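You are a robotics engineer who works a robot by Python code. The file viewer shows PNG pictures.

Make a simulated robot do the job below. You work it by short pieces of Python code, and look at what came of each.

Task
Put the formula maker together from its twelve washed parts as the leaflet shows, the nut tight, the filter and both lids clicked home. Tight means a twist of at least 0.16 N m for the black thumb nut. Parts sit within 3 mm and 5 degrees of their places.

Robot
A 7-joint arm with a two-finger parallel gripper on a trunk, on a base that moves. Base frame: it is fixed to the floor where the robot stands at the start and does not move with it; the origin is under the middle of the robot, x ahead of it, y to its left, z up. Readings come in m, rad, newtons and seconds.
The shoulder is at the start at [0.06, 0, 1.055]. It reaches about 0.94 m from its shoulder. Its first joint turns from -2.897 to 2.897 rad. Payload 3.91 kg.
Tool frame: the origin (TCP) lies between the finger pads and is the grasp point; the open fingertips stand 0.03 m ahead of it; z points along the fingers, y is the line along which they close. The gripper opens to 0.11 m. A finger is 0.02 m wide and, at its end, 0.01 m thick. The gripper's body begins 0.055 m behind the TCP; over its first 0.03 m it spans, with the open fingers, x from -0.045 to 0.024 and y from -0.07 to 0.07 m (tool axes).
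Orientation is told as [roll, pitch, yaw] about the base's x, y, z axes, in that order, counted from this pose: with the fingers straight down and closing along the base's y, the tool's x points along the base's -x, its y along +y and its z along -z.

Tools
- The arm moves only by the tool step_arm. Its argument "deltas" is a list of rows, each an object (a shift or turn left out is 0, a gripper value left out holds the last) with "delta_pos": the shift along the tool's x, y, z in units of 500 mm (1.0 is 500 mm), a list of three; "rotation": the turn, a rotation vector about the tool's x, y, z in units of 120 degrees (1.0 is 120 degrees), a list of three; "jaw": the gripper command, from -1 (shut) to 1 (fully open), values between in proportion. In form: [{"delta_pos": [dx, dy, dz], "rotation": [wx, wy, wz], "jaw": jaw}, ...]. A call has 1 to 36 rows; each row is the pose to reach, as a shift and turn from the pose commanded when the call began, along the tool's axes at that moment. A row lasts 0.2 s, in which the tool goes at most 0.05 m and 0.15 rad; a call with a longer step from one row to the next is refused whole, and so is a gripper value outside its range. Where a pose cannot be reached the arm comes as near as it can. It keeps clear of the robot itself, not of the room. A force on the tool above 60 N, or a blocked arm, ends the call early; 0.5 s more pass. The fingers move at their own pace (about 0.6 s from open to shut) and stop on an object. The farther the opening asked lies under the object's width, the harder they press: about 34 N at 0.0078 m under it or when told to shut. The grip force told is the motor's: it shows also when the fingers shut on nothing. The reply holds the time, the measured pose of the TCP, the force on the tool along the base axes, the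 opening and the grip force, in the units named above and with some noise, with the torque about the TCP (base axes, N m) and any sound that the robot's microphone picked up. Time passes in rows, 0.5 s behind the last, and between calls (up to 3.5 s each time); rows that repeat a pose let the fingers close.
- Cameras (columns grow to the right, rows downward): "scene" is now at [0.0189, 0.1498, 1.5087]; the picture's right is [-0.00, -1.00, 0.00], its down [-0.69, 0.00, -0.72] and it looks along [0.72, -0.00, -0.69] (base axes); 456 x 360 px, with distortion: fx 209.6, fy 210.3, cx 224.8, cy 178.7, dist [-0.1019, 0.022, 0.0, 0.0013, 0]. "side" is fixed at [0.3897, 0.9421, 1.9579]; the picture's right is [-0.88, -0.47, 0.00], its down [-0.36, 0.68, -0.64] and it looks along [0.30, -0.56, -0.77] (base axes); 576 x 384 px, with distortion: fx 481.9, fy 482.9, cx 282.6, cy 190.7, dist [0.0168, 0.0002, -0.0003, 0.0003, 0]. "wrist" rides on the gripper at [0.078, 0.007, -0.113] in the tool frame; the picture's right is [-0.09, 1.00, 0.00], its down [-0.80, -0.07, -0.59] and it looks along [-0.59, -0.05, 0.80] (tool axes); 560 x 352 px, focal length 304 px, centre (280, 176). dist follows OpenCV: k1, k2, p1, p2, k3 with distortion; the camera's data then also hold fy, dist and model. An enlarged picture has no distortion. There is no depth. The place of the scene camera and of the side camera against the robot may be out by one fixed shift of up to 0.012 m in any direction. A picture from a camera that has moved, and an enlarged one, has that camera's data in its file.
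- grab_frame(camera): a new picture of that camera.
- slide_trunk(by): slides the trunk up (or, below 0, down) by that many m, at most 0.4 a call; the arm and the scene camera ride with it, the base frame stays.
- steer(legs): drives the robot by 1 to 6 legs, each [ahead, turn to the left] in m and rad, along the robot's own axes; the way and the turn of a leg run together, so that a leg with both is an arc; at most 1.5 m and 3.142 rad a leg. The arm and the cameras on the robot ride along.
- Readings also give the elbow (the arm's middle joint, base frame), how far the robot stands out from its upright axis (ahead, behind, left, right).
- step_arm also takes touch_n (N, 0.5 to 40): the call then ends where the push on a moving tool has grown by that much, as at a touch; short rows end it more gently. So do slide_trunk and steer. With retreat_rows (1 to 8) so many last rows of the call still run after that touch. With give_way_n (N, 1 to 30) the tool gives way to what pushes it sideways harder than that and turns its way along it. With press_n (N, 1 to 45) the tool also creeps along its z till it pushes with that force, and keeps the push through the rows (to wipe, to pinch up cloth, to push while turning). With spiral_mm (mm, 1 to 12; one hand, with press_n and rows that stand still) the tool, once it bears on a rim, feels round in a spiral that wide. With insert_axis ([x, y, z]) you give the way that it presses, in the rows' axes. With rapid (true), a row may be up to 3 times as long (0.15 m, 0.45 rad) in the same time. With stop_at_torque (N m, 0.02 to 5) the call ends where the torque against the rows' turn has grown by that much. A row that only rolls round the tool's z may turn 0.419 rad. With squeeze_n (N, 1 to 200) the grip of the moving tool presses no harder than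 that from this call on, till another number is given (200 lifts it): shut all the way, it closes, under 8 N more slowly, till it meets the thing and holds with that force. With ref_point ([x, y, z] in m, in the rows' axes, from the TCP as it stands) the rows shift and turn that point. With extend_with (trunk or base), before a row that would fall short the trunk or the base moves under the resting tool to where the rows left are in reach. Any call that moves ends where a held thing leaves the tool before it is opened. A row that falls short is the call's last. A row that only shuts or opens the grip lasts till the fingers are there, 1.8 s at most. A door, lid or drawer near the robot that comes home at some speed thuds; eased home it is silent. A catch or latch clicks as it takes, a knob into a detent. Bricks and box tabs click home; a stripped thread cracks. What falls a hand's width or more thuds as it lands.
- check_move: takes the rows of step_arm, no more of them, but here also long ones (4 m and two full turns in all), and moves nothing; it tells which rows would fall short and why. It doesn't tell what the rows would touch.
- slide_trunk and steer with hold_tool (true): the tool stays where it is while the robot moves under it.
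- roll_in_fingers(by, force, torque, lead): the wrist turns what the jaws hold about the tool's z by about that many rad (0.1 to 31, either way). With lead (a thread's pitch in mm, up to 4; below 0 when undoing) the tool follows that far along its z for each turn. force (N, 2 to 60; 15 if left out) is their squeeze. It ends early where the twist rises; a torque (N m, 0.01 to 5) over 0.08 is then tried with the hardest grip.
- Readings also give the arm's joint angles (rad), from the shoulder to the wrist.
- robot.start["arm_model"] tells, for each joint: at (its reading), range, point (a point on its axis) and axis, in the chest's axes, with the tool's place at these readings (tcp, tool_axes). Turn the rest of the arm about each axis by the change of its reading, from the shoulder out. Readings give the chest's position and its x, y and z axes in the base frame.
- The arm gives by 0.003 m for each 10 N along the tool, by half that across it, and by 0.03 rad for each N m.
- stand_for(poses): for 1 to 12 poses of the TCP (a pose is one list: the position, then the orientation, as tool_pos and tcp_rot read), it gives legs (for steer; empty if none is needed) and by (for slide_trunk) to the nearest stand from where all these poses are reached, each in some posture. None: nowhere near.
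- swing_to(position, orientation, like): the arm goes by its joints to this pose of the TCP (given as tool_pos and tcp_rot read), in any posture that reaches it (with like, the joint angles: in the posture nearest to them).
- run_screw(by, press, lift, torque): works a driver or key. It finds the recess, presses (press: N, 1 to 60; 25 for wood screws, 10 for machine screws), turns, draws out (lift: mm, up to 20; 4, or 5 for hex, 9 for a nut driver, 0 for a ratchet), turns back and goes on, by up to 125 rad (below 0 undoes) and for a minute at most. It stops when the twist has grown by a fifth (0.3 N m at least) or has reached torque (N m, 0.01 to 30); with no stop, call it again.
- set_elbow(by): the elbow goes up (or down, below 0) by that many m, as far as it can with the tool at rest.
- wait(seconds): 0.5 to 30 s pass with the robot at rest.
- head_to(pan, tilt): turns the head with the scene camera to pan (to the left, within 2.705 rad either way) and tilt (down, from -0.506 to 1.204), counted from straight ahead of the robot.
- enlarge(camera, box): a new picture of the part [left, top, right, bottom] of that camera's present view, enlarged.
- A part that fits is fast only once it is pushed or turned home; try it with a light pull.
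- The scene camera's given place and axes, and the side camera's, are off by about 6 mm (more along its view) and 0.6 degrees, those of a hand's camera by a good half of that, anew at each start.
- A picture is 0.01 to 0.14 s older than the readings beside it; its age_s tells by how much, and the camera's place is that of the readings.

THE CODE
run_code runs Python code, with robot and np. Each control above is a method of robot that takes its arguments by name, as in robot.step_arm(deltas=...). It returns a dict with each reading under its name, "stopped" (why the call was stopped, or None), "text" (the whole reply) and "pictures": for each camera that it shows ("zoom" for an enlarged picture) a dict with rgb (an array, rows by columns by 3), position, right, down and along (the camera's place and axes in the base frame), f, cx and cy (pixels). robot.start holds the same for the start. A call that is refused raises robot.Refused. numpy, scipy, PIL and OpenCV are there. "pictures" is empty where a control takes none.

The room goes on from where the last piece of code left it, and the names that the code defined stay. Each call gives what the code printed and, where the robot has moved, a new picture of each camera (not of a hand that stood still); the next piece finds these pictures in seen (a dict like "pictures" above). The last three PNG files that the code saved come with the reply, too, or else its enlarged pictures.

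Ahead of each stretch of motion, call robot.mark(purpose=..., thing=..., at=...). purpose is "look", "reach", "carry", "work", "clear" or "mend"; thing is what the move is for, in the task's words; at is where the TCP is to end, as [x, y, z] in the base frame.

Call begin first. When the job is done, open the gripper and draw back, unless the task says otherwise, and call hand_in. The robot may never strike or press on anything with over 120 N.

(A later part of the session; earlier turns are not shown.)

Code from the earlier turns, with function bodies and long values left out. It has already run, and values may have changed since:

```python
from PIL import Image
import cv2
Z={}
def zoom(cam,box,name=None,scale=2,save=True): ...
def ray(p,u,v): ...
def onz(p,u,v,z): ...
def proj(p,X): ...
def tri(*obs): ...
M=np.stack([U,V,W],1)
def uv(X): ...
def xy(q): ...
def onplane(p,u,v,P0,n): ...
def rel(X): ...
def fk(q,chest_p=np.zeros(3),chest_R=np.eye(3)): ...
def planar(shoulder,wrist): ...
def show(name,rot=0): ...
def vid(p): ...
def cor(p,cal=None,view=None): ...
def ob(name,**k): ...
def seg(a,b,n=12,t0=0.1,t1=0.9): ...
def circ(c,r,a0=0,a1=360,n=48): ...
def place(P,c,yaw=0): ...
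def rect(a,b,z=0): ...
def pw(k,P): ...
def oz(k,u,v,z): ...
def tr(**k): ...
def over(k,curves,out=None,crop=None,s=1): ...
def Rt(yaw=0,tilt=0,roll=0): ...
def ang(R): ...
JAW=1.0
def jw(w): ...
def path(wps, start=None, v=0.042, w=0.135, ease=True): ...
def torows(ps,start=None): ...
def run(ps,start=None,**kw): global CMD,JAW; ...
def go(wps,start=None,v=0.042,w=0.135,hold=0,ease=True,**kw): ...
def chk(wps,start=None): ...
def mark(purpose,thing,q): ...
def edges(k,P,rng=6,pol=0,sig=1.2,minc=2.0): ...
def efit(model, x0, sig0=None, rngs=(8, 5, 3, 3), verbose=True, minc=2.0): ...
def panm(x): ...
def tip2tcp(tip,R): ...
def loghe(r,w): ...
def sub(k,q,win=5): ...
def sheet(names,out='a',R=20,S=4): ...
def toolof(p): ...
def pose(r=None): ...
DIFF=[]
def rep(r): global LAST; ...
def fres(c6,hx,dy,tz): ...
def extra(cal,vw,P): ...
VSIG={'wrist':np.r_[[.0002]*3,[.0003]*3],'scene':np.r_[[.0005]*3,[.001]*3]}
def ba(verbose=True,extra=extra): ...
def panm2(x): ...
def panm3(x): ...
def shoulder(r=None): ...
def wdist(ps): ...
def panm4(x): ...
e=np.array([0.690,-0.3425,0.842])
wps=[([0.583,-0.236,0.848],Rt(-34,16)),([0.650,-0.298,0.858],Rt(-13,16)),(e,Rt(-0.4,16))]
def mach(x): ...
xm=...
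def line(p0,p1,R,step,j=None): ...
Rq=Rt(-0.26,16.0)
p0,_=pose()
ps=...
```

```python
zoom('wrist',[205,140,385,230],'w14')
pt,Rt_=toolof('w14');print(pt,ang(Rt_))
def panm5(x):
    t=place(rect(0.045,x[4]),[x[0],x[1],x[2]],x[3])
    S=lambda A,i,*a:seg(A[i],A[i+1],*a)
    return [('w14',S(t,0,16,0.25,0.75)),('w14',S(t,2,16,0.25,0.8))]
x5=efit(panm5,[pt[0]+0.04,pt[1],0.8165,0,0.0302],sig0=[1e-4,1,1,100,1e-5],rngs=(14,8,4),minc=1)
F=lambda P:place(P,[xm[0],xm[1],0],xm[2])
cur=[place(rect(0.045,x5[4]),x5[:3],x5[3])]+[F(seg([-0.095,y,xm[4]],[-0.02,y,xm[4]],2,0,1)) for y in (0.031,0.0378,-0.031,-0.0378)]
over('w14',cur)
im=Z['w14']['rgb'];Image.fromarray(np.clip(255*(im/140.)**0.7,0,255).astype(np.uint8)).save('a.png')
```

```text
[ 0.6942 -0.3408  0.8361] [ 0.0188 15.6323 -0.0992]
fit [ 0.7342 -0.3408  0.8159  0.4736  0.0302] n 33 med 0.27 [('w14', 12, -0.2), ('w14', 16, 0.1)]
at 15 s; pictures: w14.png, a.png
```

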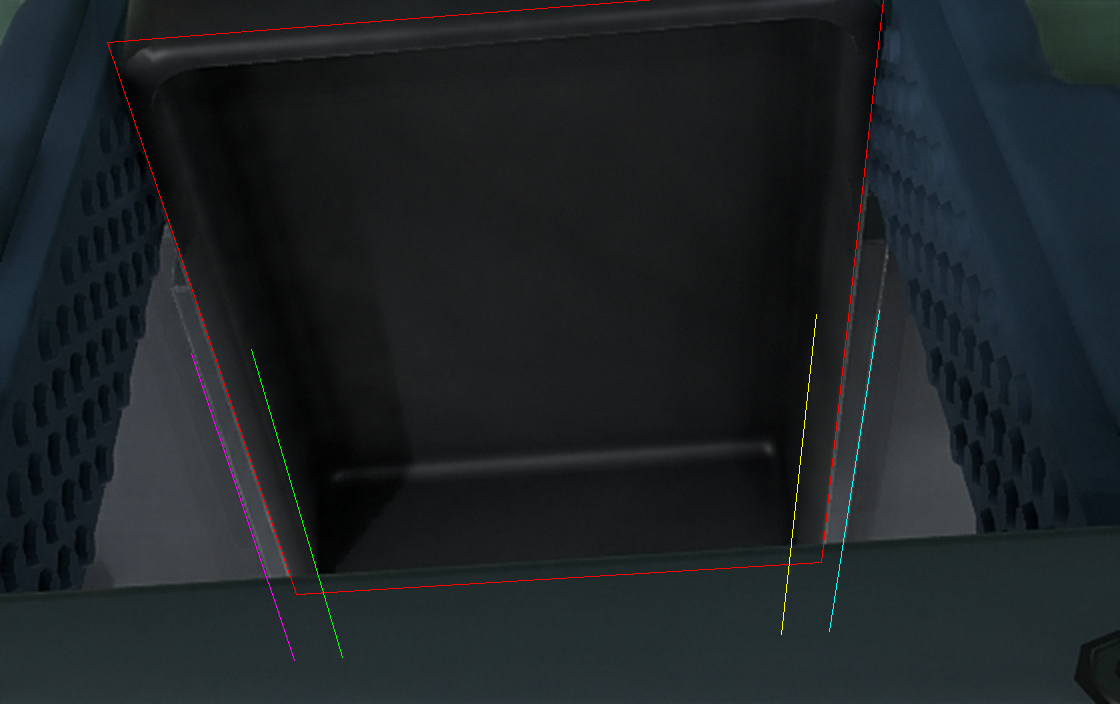

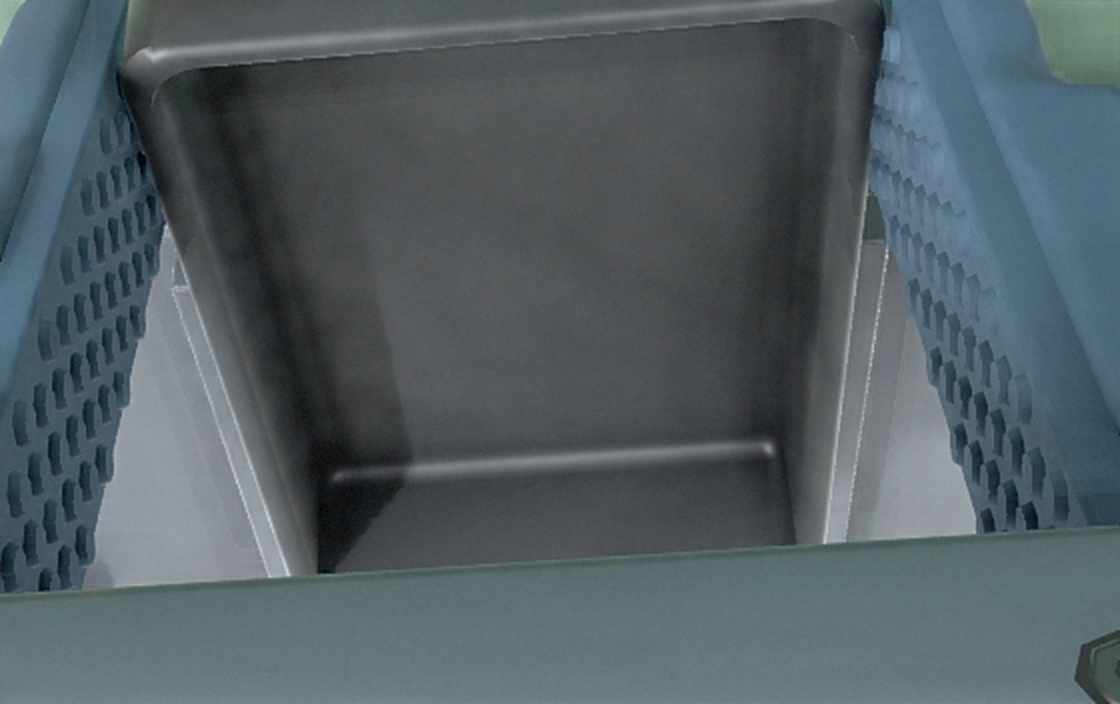

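```python
Rq=Rt(-0.68,16.0)
p0,_=pose()
ps=[(p0+[0,-0.0002,0.0004],Rq,JAW)]+line(p0+[0,-0.0002,0],[0.696,-0.3410,0.8308],Rq,0.0015)
mark('carry','drip pan',[0.696,-0.3410,0.8308])
r=run(ps,touch_n=2.5)
```

```text
t 16.2 uv [ 0.6963 -0.3398  0.8301] (read [ 0.6955 -0.3403  0.8312] ) yaw/tilt/roll [-0.5  16.13 -0.11] F [ 0.5  0.1 -0.5] T [-0.    0.02  0.01] open 0.0594 20.2
  q [0.925, 0.955, 0.246, 1.986, -0.208, 0.014, -0.585] elb [ 0.5133 -0.3041  1.354 ] trunk [-0.61, 0.0]  
  > joints allow a turn about the tool's z of: [6.283, -5.061]
at 16 s; pictures: scene, wrist, side
```

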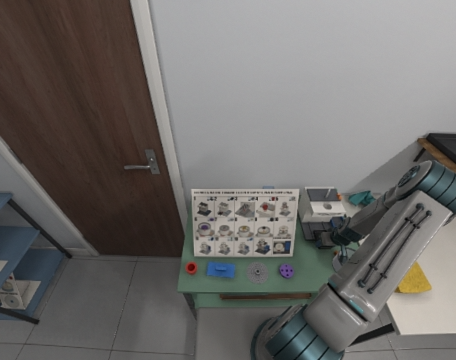

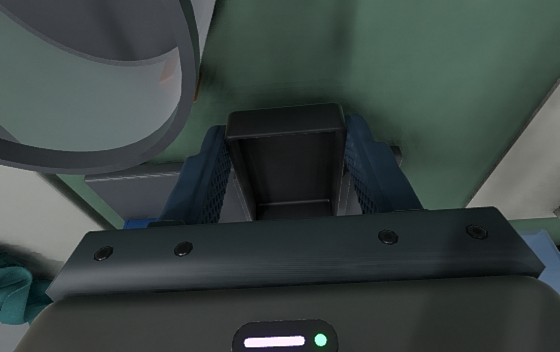

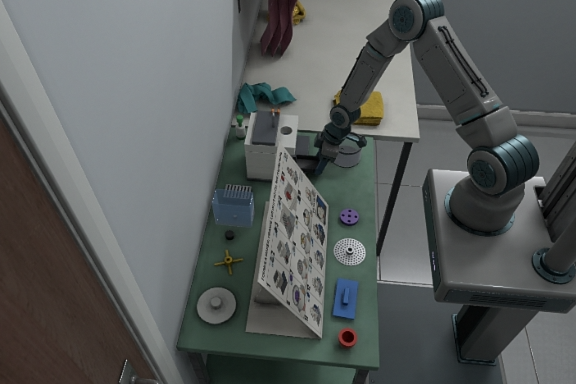

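```python
zoom('wrist',[205,140,385,230],'w15',save=False)
im=Z['w15']['rgb'];Image.fromarray(np.clip(255*(im/140.)**0.7,0,255).astype(np.uint8)).save('a.png')
over('w15',cur[1:])
zoom('scene',[305,205,355,250],'b')
```

```text
at 16 s; pictures: a.png, w15.png, b.png
```

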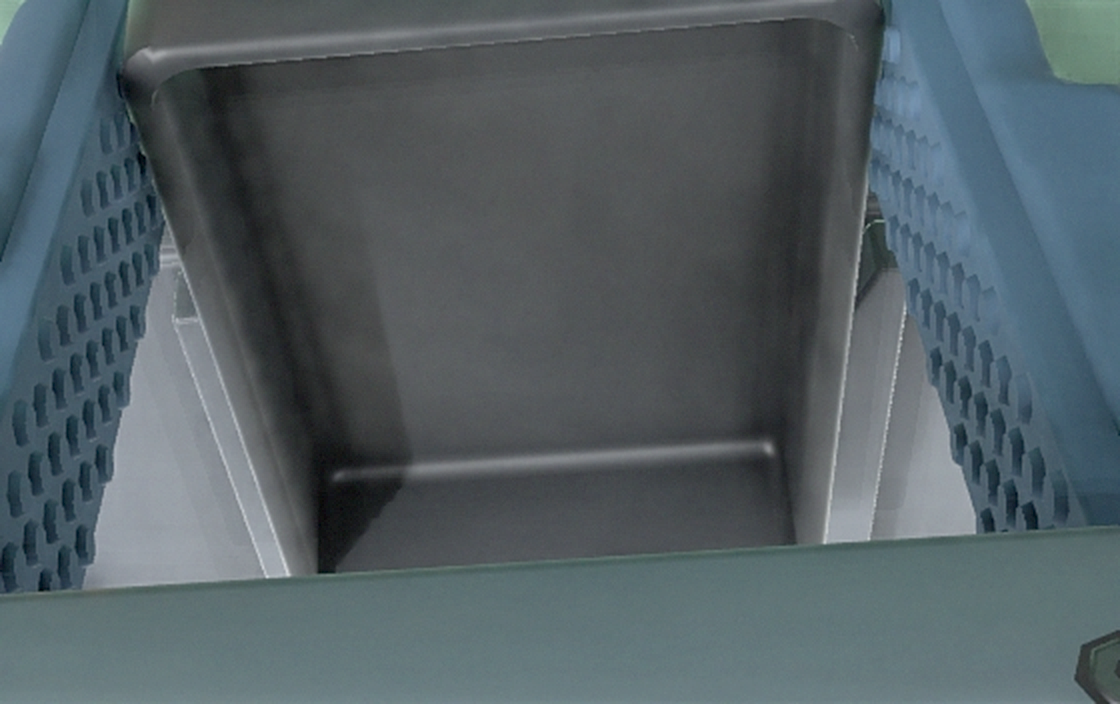

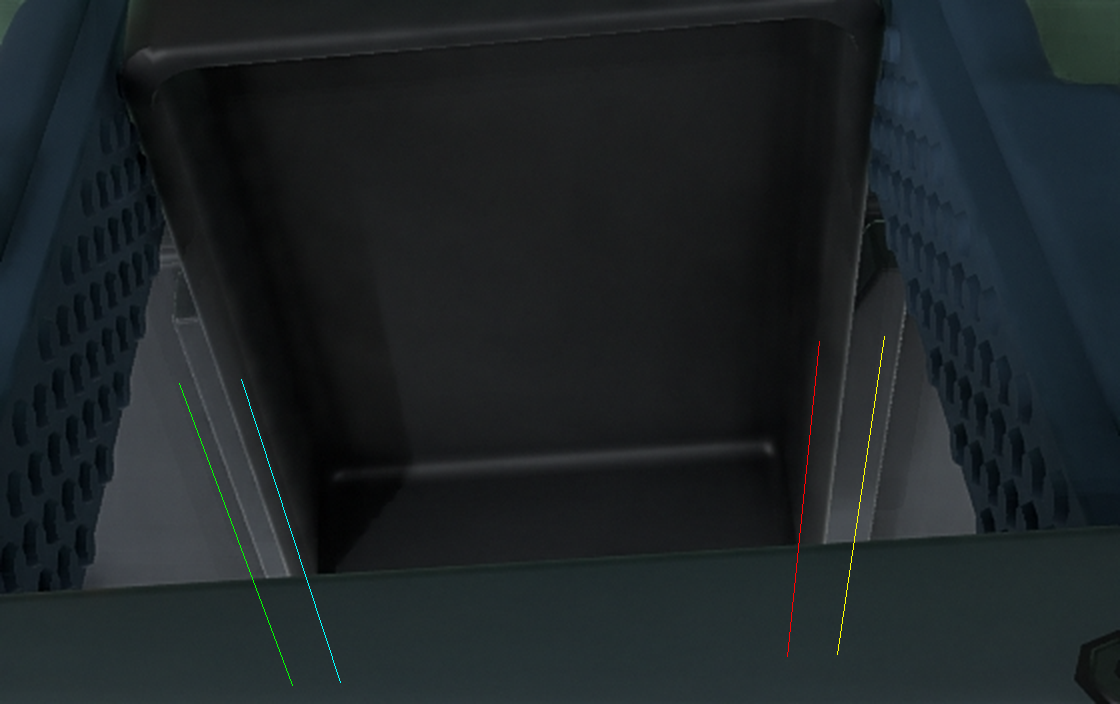

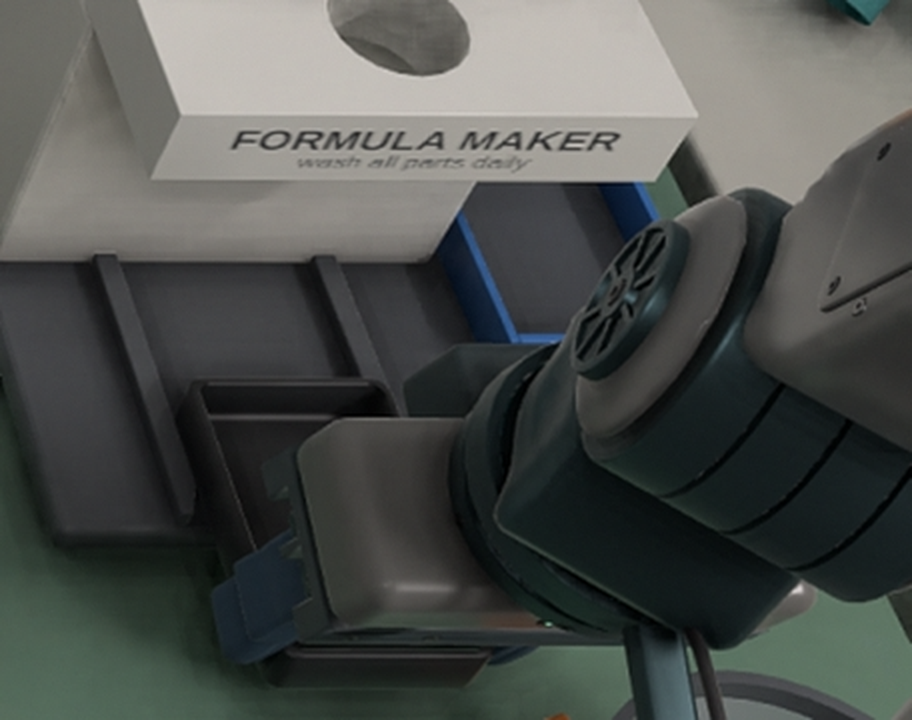

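```python
def shift(k1,k2,box):
    a=cv2.cvtColor(Z[k1]['rgb'],cv2.COLOR_RGB2GRAY).astype(np.float32);b=cv2.cvtColor(Z[k2]['rgb'],cv2.COLOR_RGB2GRAY).astype(np.float32)
    x0,y0,x1,y1=box;t=a[y0:y1,x0:x1];m=12;s=cv2.matchTemplate(b[y0-m:y1+m,x0-m:x1+m],t,cv2.TM_CCOEFF_NORMED)
    j,i=np.unravel_index(s.argmax(),s.shape)
    f=lambda a,b,c:0.5*(a-c)/(a-2*b+c)
    if 0<i<2*m and 0<j<2*m: return round(i-m+f(*s[j,i-1:i+2]),2),round(j-m+f(*s[j-1:j+2,i]),2),round(float(s.max()),3)
    return i-m,j-m,float(s.max())
zoom('side',[225,100,335,190],'dA2',save=False)
print(shift('dA','dA2',(480,60,700,310)),shift('dA','dA2',(250,330,520,470)),shift('dA','dA2',(180,110,300,350)))
zoom('scene',[295,180,370,255],'s8',save=False)
print(shift('s7','s8',(160,50,560,280)),shift('s7','s8',(20,60,130,400)),shift('s6','s7',(160,50,560,280)),shift('s6','s7',(20,60,130,400)))
for k in ['s6','s7','s8']: print(Z[k]['position'],Z[k]['along'],Z[k]['right'])
print(np.round(np.array(DIFF)*1000,1))
P_,R_=fk(r['joint angles'],np.array(r['chest position']),np.array(r['chest axes']).T);print(uv(P_[-1]),ang(M.T@R_),r['chest position'],r['chest axes'])
```

```text
(np.float64(-0.02), np.float64(0.05), 0.998) (np.float64(0.0), np.float64(-0.03), 0.998) (np.float64(-0.01), np.float64(0.0), 0.999)
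(np.float64(0.24), np.float64(0.11), 0.998) (np.float64(0.24), np.float64(0.13), 0.995) (np.float64(-0.13), np.float64(-0.06), 0.999) (np.float64(-0.2), np.float64(-0.06), 0.996)
[0.2073 0.1938 1.6182] [ 0.6714  0.2711 -0.6897] [ 0.3743 -0.9273  0.    ]
[0.2075 0.1936 1.6182] [ 0.6714  0.2712 -0.6897] [ 0.3743 -0.9273 -0.0002]
[0.2076 0.1938 1.6182] [ 0.6713  0.2711 -0.6898] [ 0.3744 -0.9273 -0.0001]
[[ 0.2 -0.  -0.5 -1.7 -1.3  2.6]
 [ 0.2 -0.  -0.6 -1.7 -1.5  2.6]
 [ 0.1  0.5 -1.8 -2.3 -1.5 -0.1]
 [-0.4  0.4  0.3  0.9  1.9  3.7]
 [ 1.4  0.2  0.5  1.2  0.3  3.5]
 [ 0.5  0.6 -1.6 -0.2 -0.   0.4]
 [-0.2  0.7 -0.2  0.3  0.8  3.6]
 [ 0.5 -0.6 -1.3  0.6 -1.5  1.7]]
[ 0.6965 -0.3402  0.8294] [-0.5225 16.0855 -0.1195] [0.2471, 0.0487, 1.164] [[0.9262, 0.3771, -0.0002], [-0.3771, 0.9262, 0.0001], [0.0002, 0.0, 1.0]]
at 16 s; pictures: 115_zoom.png, 116_zoom.png
```

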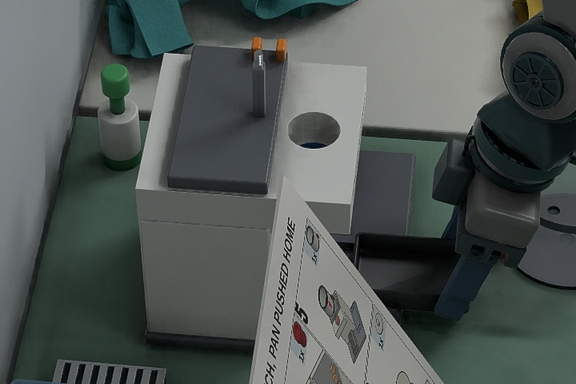

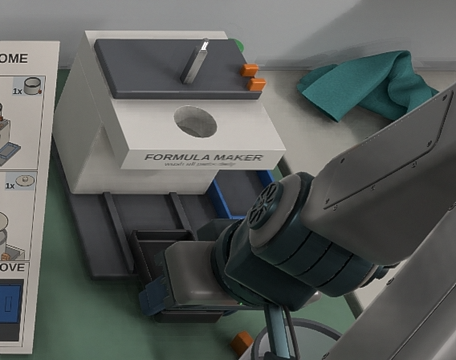

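```python
zoom('side',[270,110,370,200],'d2',save=False)
def shift(k1,k2,box,m=12):
    a=cv2.cvtColor(Z[k1]['rgb'],cv2.COLOR_RGB2GRAY).astype(np.float32);b=cv2.cvtColor(Z[k2]['rgb'],cv2.COLOR_RGB2GRAY).astype(np.float32)
    x0,y0,x1,y1=box;t=a[y0:y1,x0:x1];s=cv2.matchTemplate(b[y0-m:y1+m,x0-m:x1+m],t,cv2.TM_CCOEFF_NORMED)
    j,i=np.unravel_index(s.argmax(),s.shape)
    f=lambda a,b,c:0.5*(a-c)/(a-2*b+c)
    if 0<i<2*m and 0<j<2*m: return np.array([i-m+f(*s[j,i-1:i+2]),j-m+f(*s[j-1:j+2,i]),s.max()])
    return np.array([i-m,j-m,s.max()])
pa,Ra=toolof('w14');pb,Rb=toolof('w15')
for nm,loc,bs,bd in [('fingertip',[0,0.04,0.025],(278,570,320,632),(530,500,605,552)),('pan far',Ra.T@np.array([0.085,0.03,-0.02]),(256,452,300,490),(368,368,420,400)),('body',[0,0.057,-0.1],(335,475,400,540),(595,290,740,380))]:
    A=pa+Ra@loc;B=pb+Rb@loc
    print(nm,B-A,'scene pred',pw('s8',B)-pw('s7',A),'seen',shift('s7','s8',bs,20),'side pred',pw('d2',B)-pw('d1',A),'seen',shift('d1','d2',bd,20))
zoom('wrist',[100,60,480,250],'w16',save=False)
over('w16',[F(seg([-0.107,0.073,0.792],[-0.107,-0.14,0.792],2,0,1))]+cur[1:]);over('w13',[F(seg([-0.107,0.073,0.792],[-0.107,-0.14,0.792],2,0,1))]+cur[1:])
```

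```text
fingertip [ 0.0026  0.001  -0.0059] scene pred [-7.5671  1.1504] seen [-4.1174  1.424   0.9209] side pred [-8.2267 12.1362] seen [-7.8199  9.3079  0.9565]
pan far [ 0.0025  0.0003 -0.0052] scene pred [-5.0236  1.5021] seen [-2.0799  1.9822  0.9513] side pred [-7.0791  9.5759] seen [-5.8068  7.7214  0.9347]
body [ 0.0017  0.0013 -0.0062] scene pred [-9.4683  4.2094] seen [-4.5702  4.0922  0.902 ] side pred [-6.6996 15.0844] seen [-6.6876 12.0883  0.9798]
at 16 s; pictures: w16.png, w13.png
```

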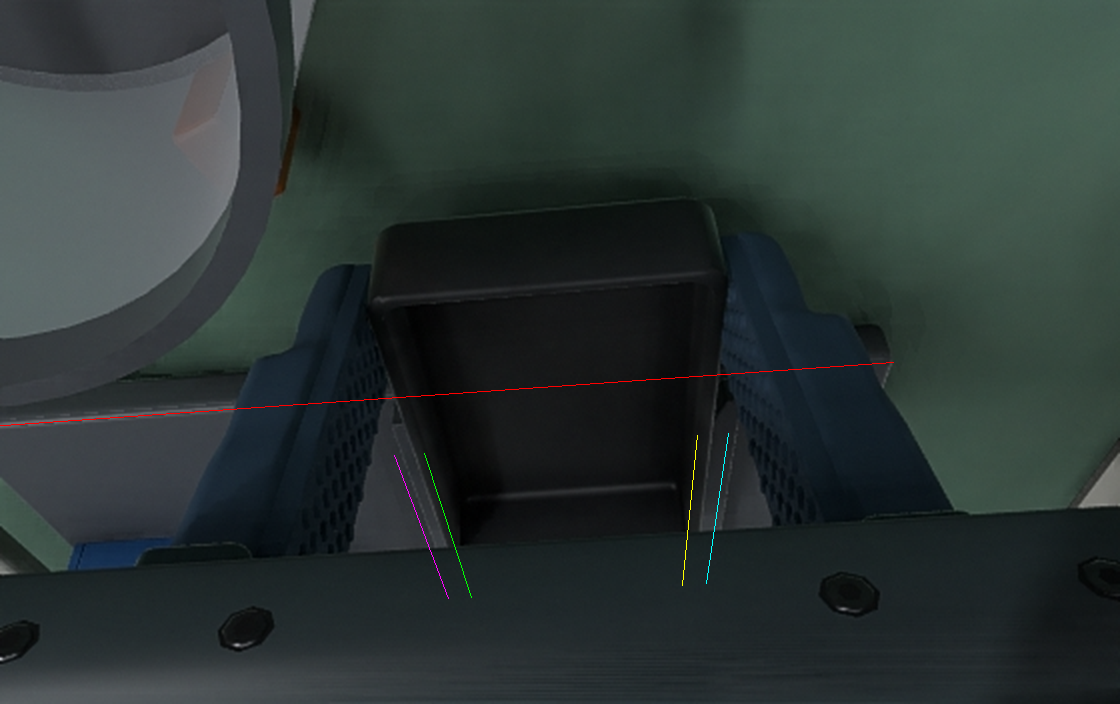

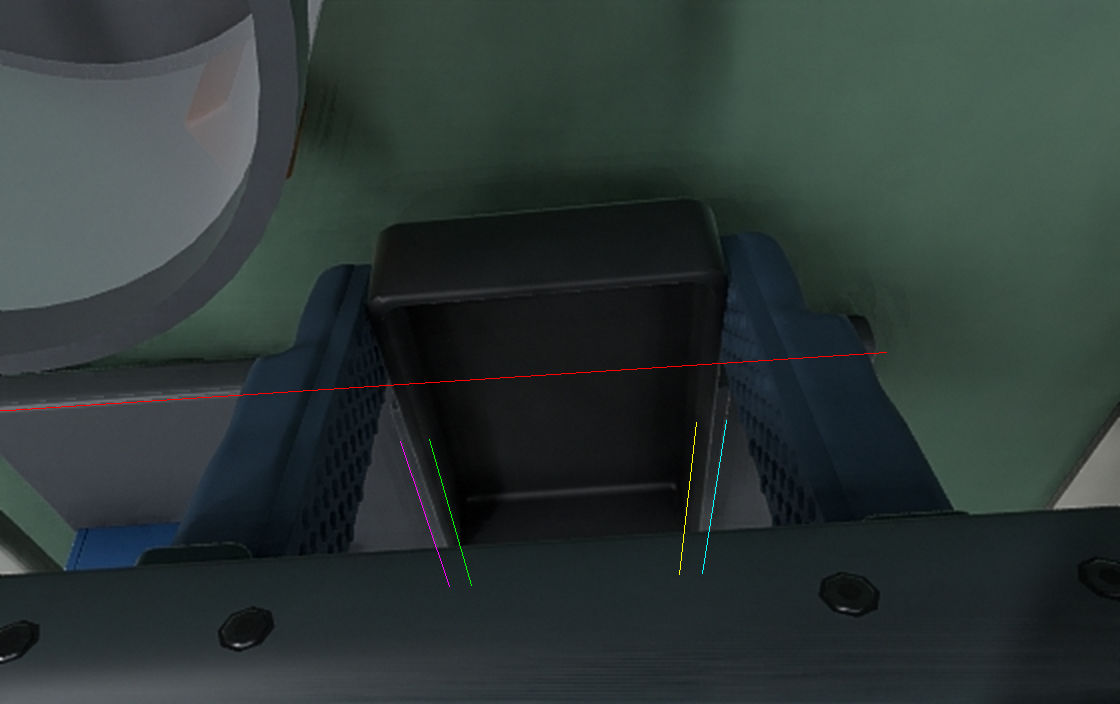

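```python
VSIG['wrist']=np.r_[[.0008]*3,[.0015]*3]
p0,R_=pose()
a_=p0+[0.006,0.0005,0.001];b_=a_+[0.038,-0.0002,0];c_=b_+[0.010,0,0]
ps=line(p0,a_,R_,0.004)+line(a_,b_,R_,0.005)+line(b_,c_,R_,0.001)
mark('work','drip pan',c_)
r=run(ps,touch_n=3)
zoom('wrist',[100,60,480,250],'w17');zoom('side',[270,110,370,200],'d3');zoom('scene',[305,195,360,245],'s9')
```

```text
t 19.1 uv [ 0.7357 -0.3415  0.832 ] (read [ 0.7373 -0.3407  0.8321] ) yaw/tilt/roll [-0.55 16.1  -0.11] F [0.4 0.2 0. ] T [0.01 0.04 0.02] open 0.0594 20.4
  q [0.857, 0.981, 0.243, 1.88, -0.182, 0.084, -0.552] elb [ 0.5325 -0.2946  1.3476] trunk [-0.609, 0.001] STOP: stopped in row 12: the force on the tool changed by as much as was asked; the commanded pose now lies on the row's line, as far along as the tool got
  > joints allow a turn about the tool's z of: [4.887, -3.491]
  > stopped in row 12: the force on the tool changed by as much as was asked; the commanded pose now lies on the row's line, as far along as the tool got
at 19 s; pictures: scene, wrist, side, w17.png, d3.png, s9.png
```

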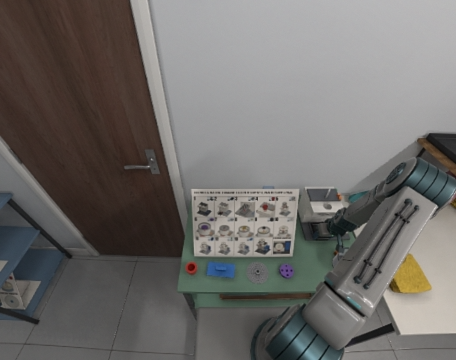

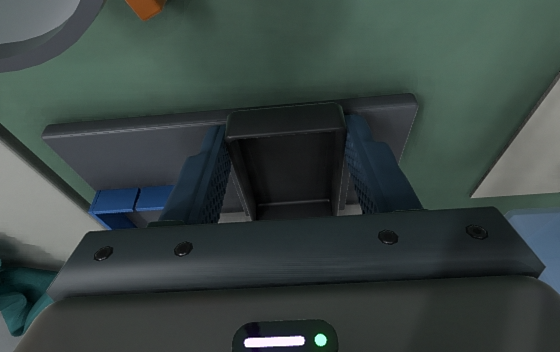

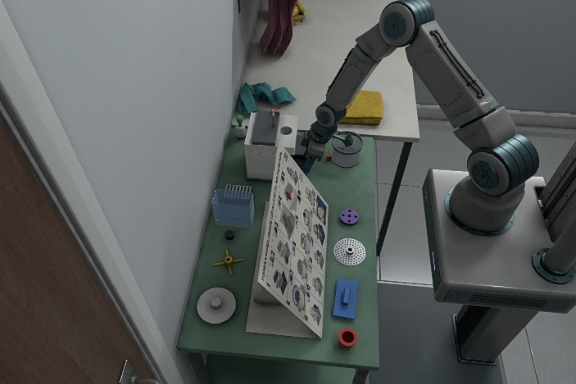

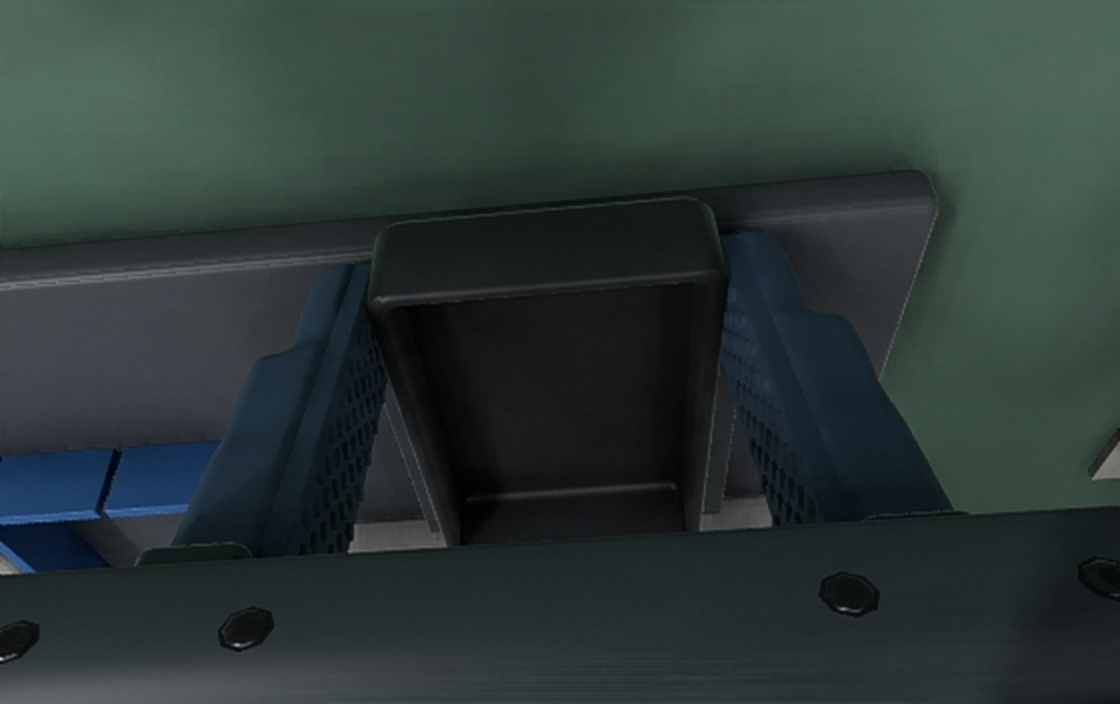

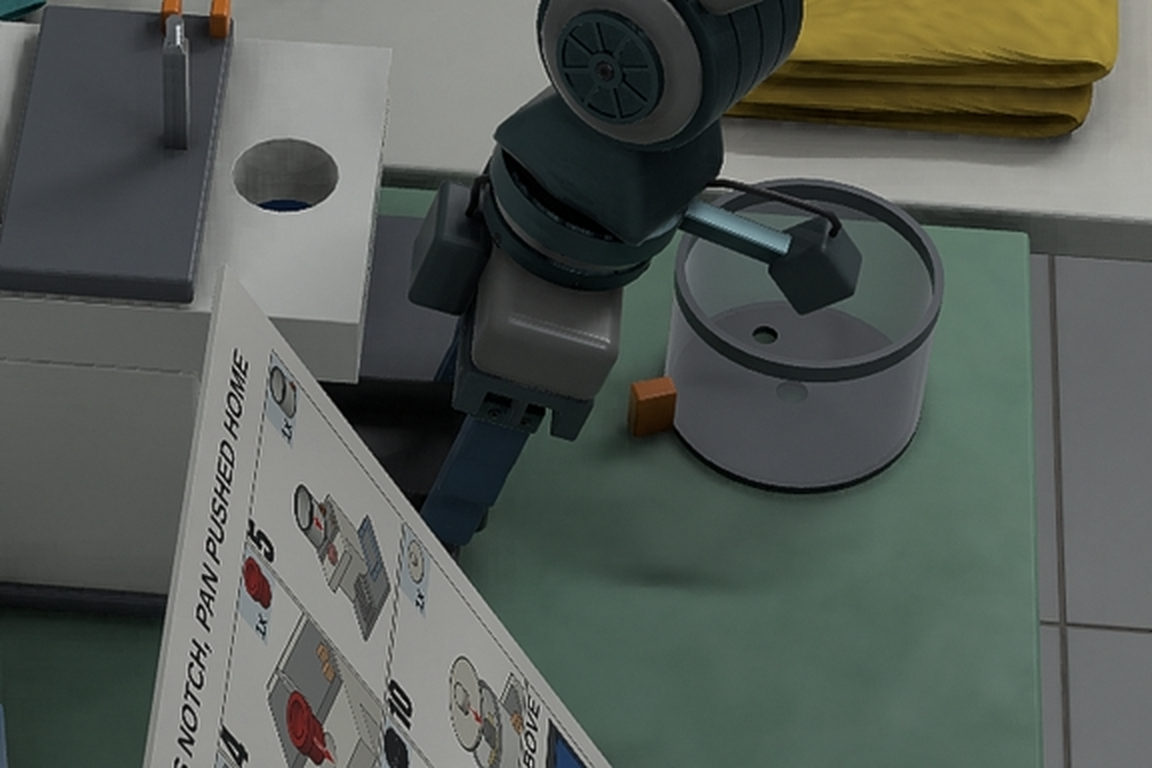

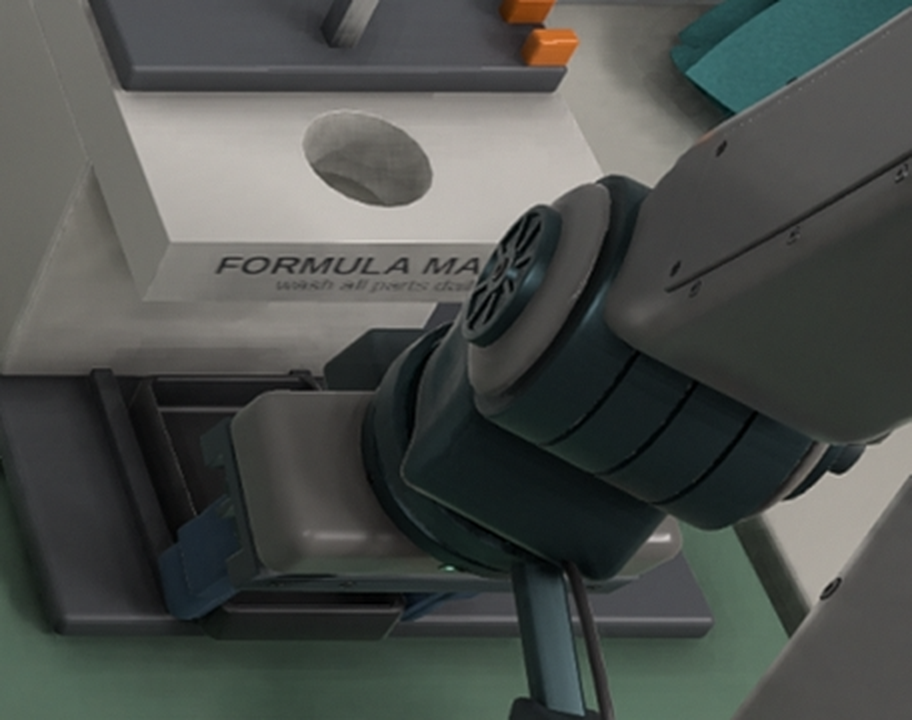

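```python
def bright(k,out=None,g=0.7,top=160.):
    Image.fromarray(np.clip(255*(Z[k]['rgb']/top)**g,0,255).astype(np.uint8)).save((out or k)+'.png')
zoom('scene',[303,218,333,242],'a',save=False);bright('a')
zoom('wrist',[310,85,410,150],'b',save=False);bright('b')
zoom('wrist',[170,100,270,165],'c',save=False);bright('c')
```

```text
at 19 s; pictures: a.png, b.png, c.png
```

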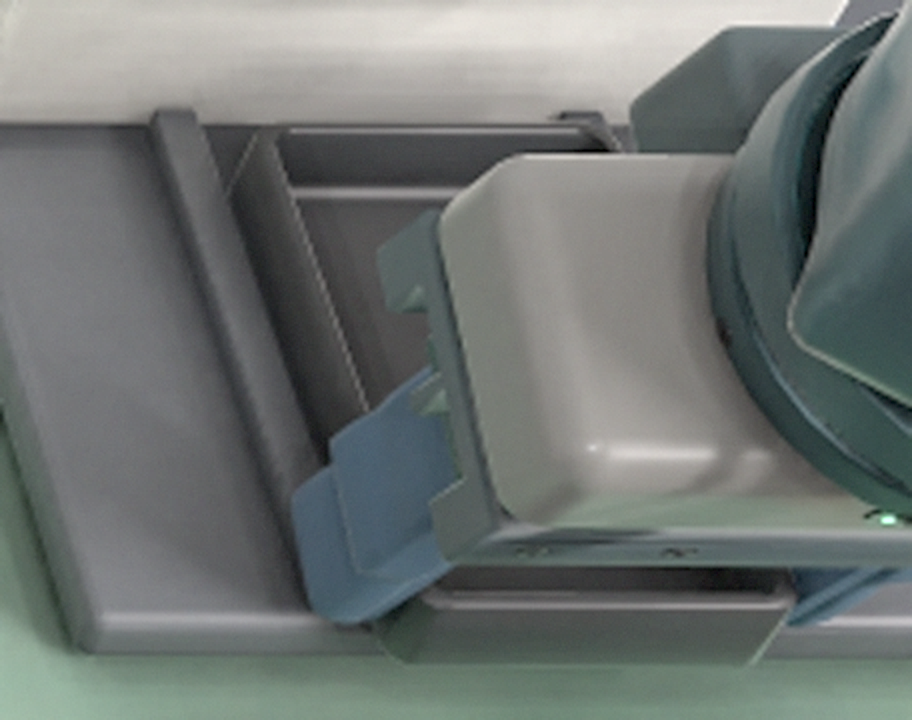

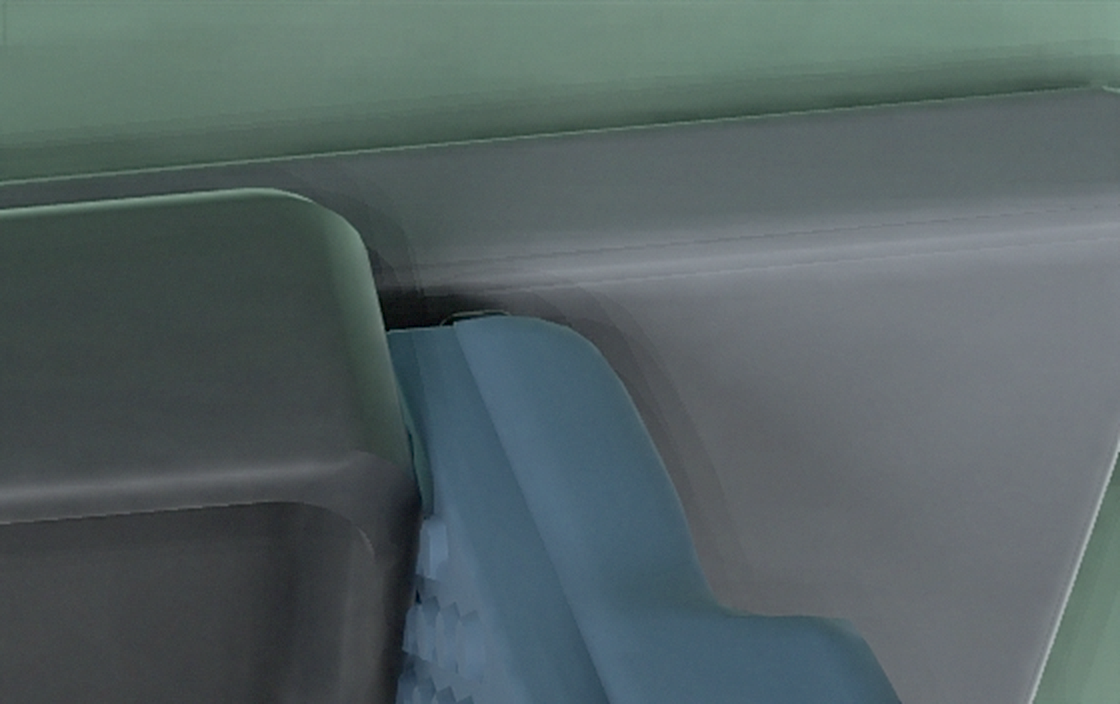

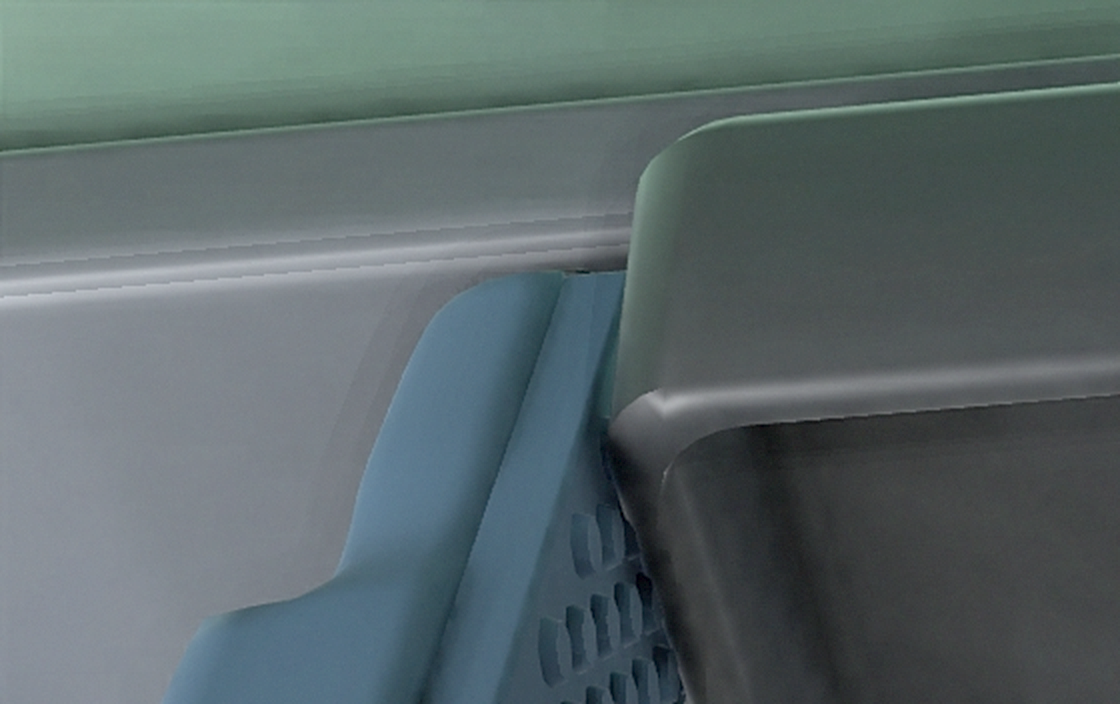

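```python
p0,R_=pose()
mark('work','drip pan',[0.748,-0.3415,0.832])
ps=line(p0,p0+[0.0015,0,0],R_,0.001);ps+=[ps[-1]]*2
r=run(ps)
zoom('wrist',[100,60,480,250],'w18',save=False);print(shift('w17','w18',(800,150,980,260)),shift('w17','w18',(400,190,700,320)))
```

```text
t 19.9 uv [ 0.7371 -0.3421  0.8323] (read [ 0.7391 -0.3401  0.8324] ) yaw/tilt/roll [-0.53 16.18 -0.21] F [-0.1 -0.4 -0.9] T [-0.03  0.   -0.02] open 0.0594 19.5
  q [0.853, 0.979, 0.241, 1.876, -0.182, 0.087, -0.55] elb [ 0.5333 -0.2949  1.3472] trunk [-0.609, 0.001]  
  > mean force: [0.13, 0.15, -0.09]
  > joints allow a turn about the tool's z of: [4.887, -3.491]
[ 0.663  -6.8783  0.9832] [-0.4006 -0.1177  0.9235]
at 20 s; pictures: scene, wrist, side, 134_zoom.png
```

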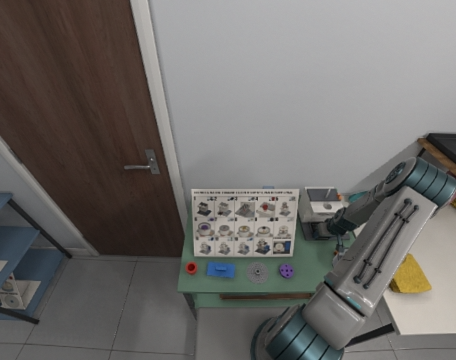

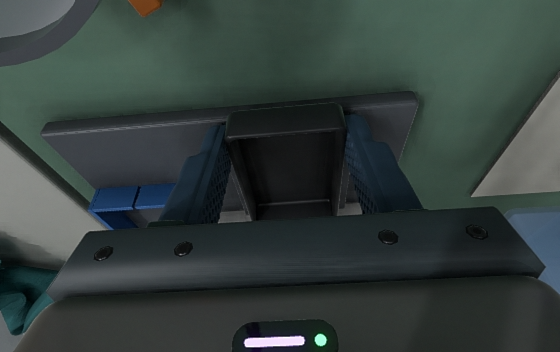

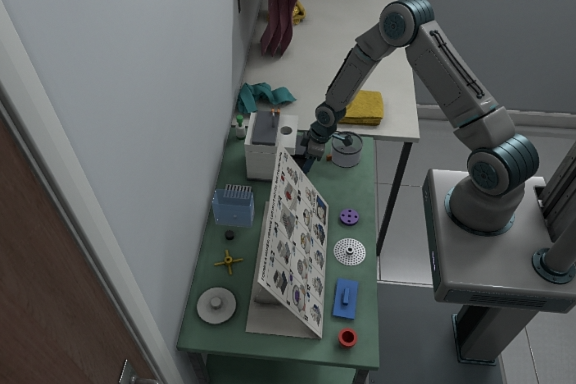

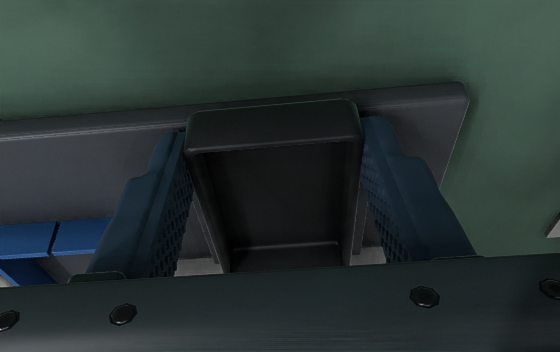

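```python
p0,R_=pose()
ps=line(p0,p0+[0.015,0,0],R_,0.001)
r=run(ps,touch_n=4)
zoom('wrist',[100,60,480,250],'w18');zoom('scene',[303,214,338,242],'a',save=False);bright('a')
```

```text
t 21.3 uv [ 0.7405 -0.3419  0.8318] (read [ 0.7399 -0.3403  0.8326] ) yaw/tilt/roll [-0.58 16.1  -0.19] F [-0.2 -0.8 -0.2] T [-0.02  0.01  0.02] open 0.0594 20.2
  q [0.852, 0.981, 0.243, 1.871, -0.18, 0.093, -0.55] elb [ 0.5347 -0.2949  1.3439] trunk [-0.61, 0.0] STOP: stopped in row 5: the force on the tool changed by as much as was asked; the commanded pose now lies on the row's line, as far along as the tool got
  > joints allow a turn about the tool's z of: [4.887, -3.491]
  > stopped in row 5: the force on the tool changed by as much as was asked; the commanded pose now lies on the row's line, as far along as the tool got
at 21 s; pictures: scene, wrist, side, w18.png, a.png
```

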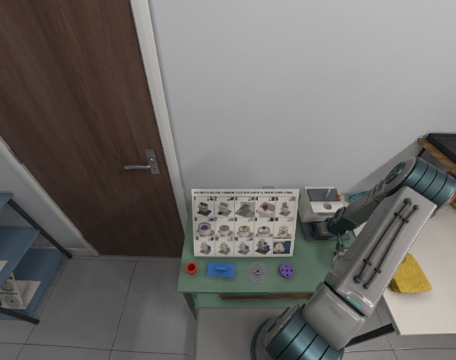

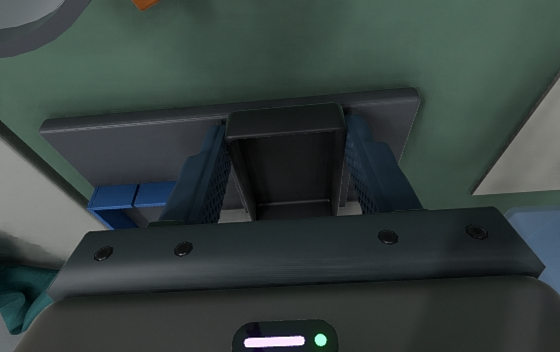

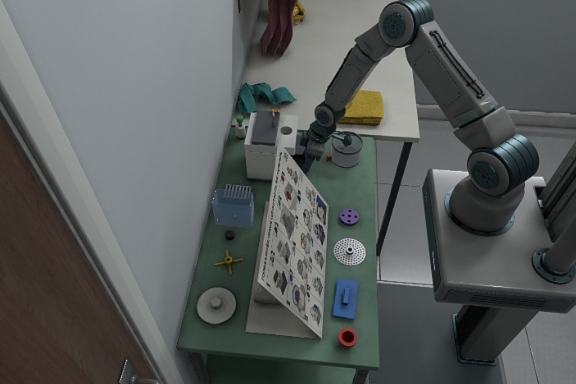

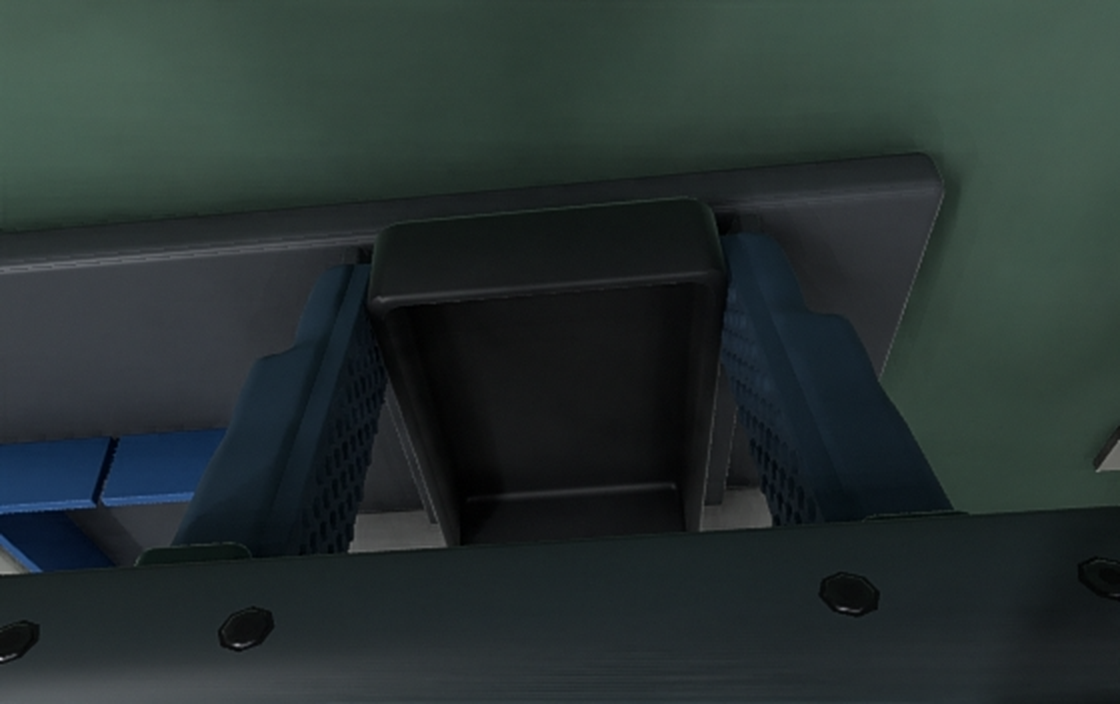

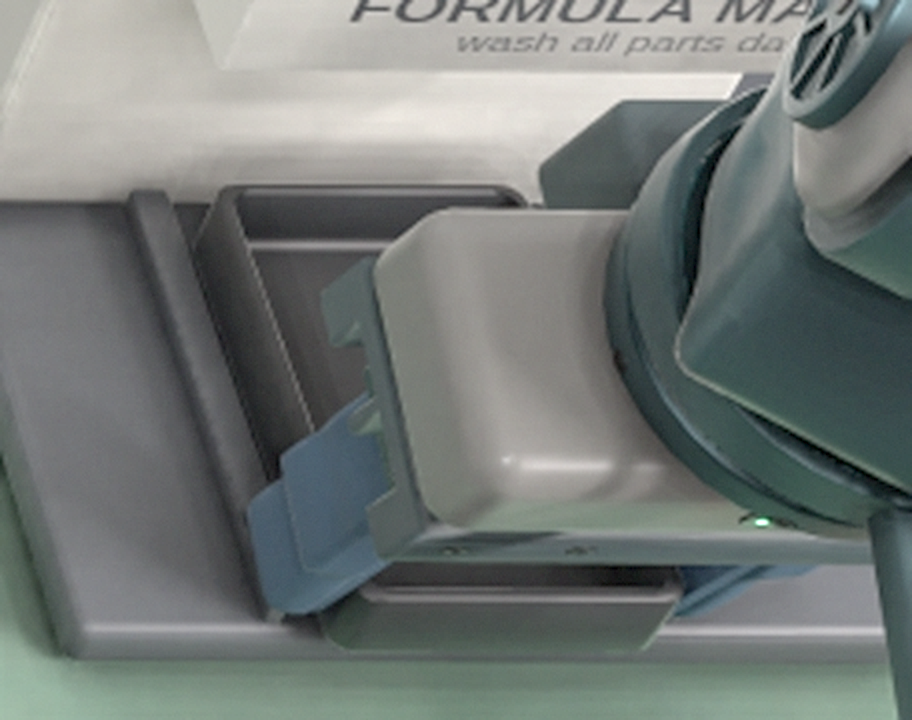

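```python
p0,R_=pose()
ps=[(p0,R_,JAW)]*8
r=run(ps,press_n=5,insert_axis=(R_.T@np.array([1,-0.004,0])).tolist())
zoom('wrist',[100,60,480,250],'w18');zoom('scene',[303,214,338,242],'a',save=False);bright('a')
zoom('side',[225,100,335,190],'dA2',save=False);print(shift('dA','dA2',(480,60,700,310)))
```

```text
t 23.3 uv [ 0.7485 -0.3412  0.8319] (read [ 0.7494 -0.3403  0.8332] ) yaw/tilt/roll [-0.46 16.1  -0.2 ] F [-0.7  0.9  0.1] T [0.07 0.02 0.01] open 0.0594 19.5
  q [0.836, 0.988, 0.241, 1.843, -0.175, 0.11, -0.541] elb [ 0.5403 -0.2962  1.3431] trunk [-0.61, 0.0]  
  > mean force: [-0.52, -0.23, 0.65]
  > joints allow a turn about the tool's z of: [4.887, -3.491]
[-0.0232  0.017   0.9971]
at 23 s; pictures: scene, wrist, side, w18.png, a.png
```

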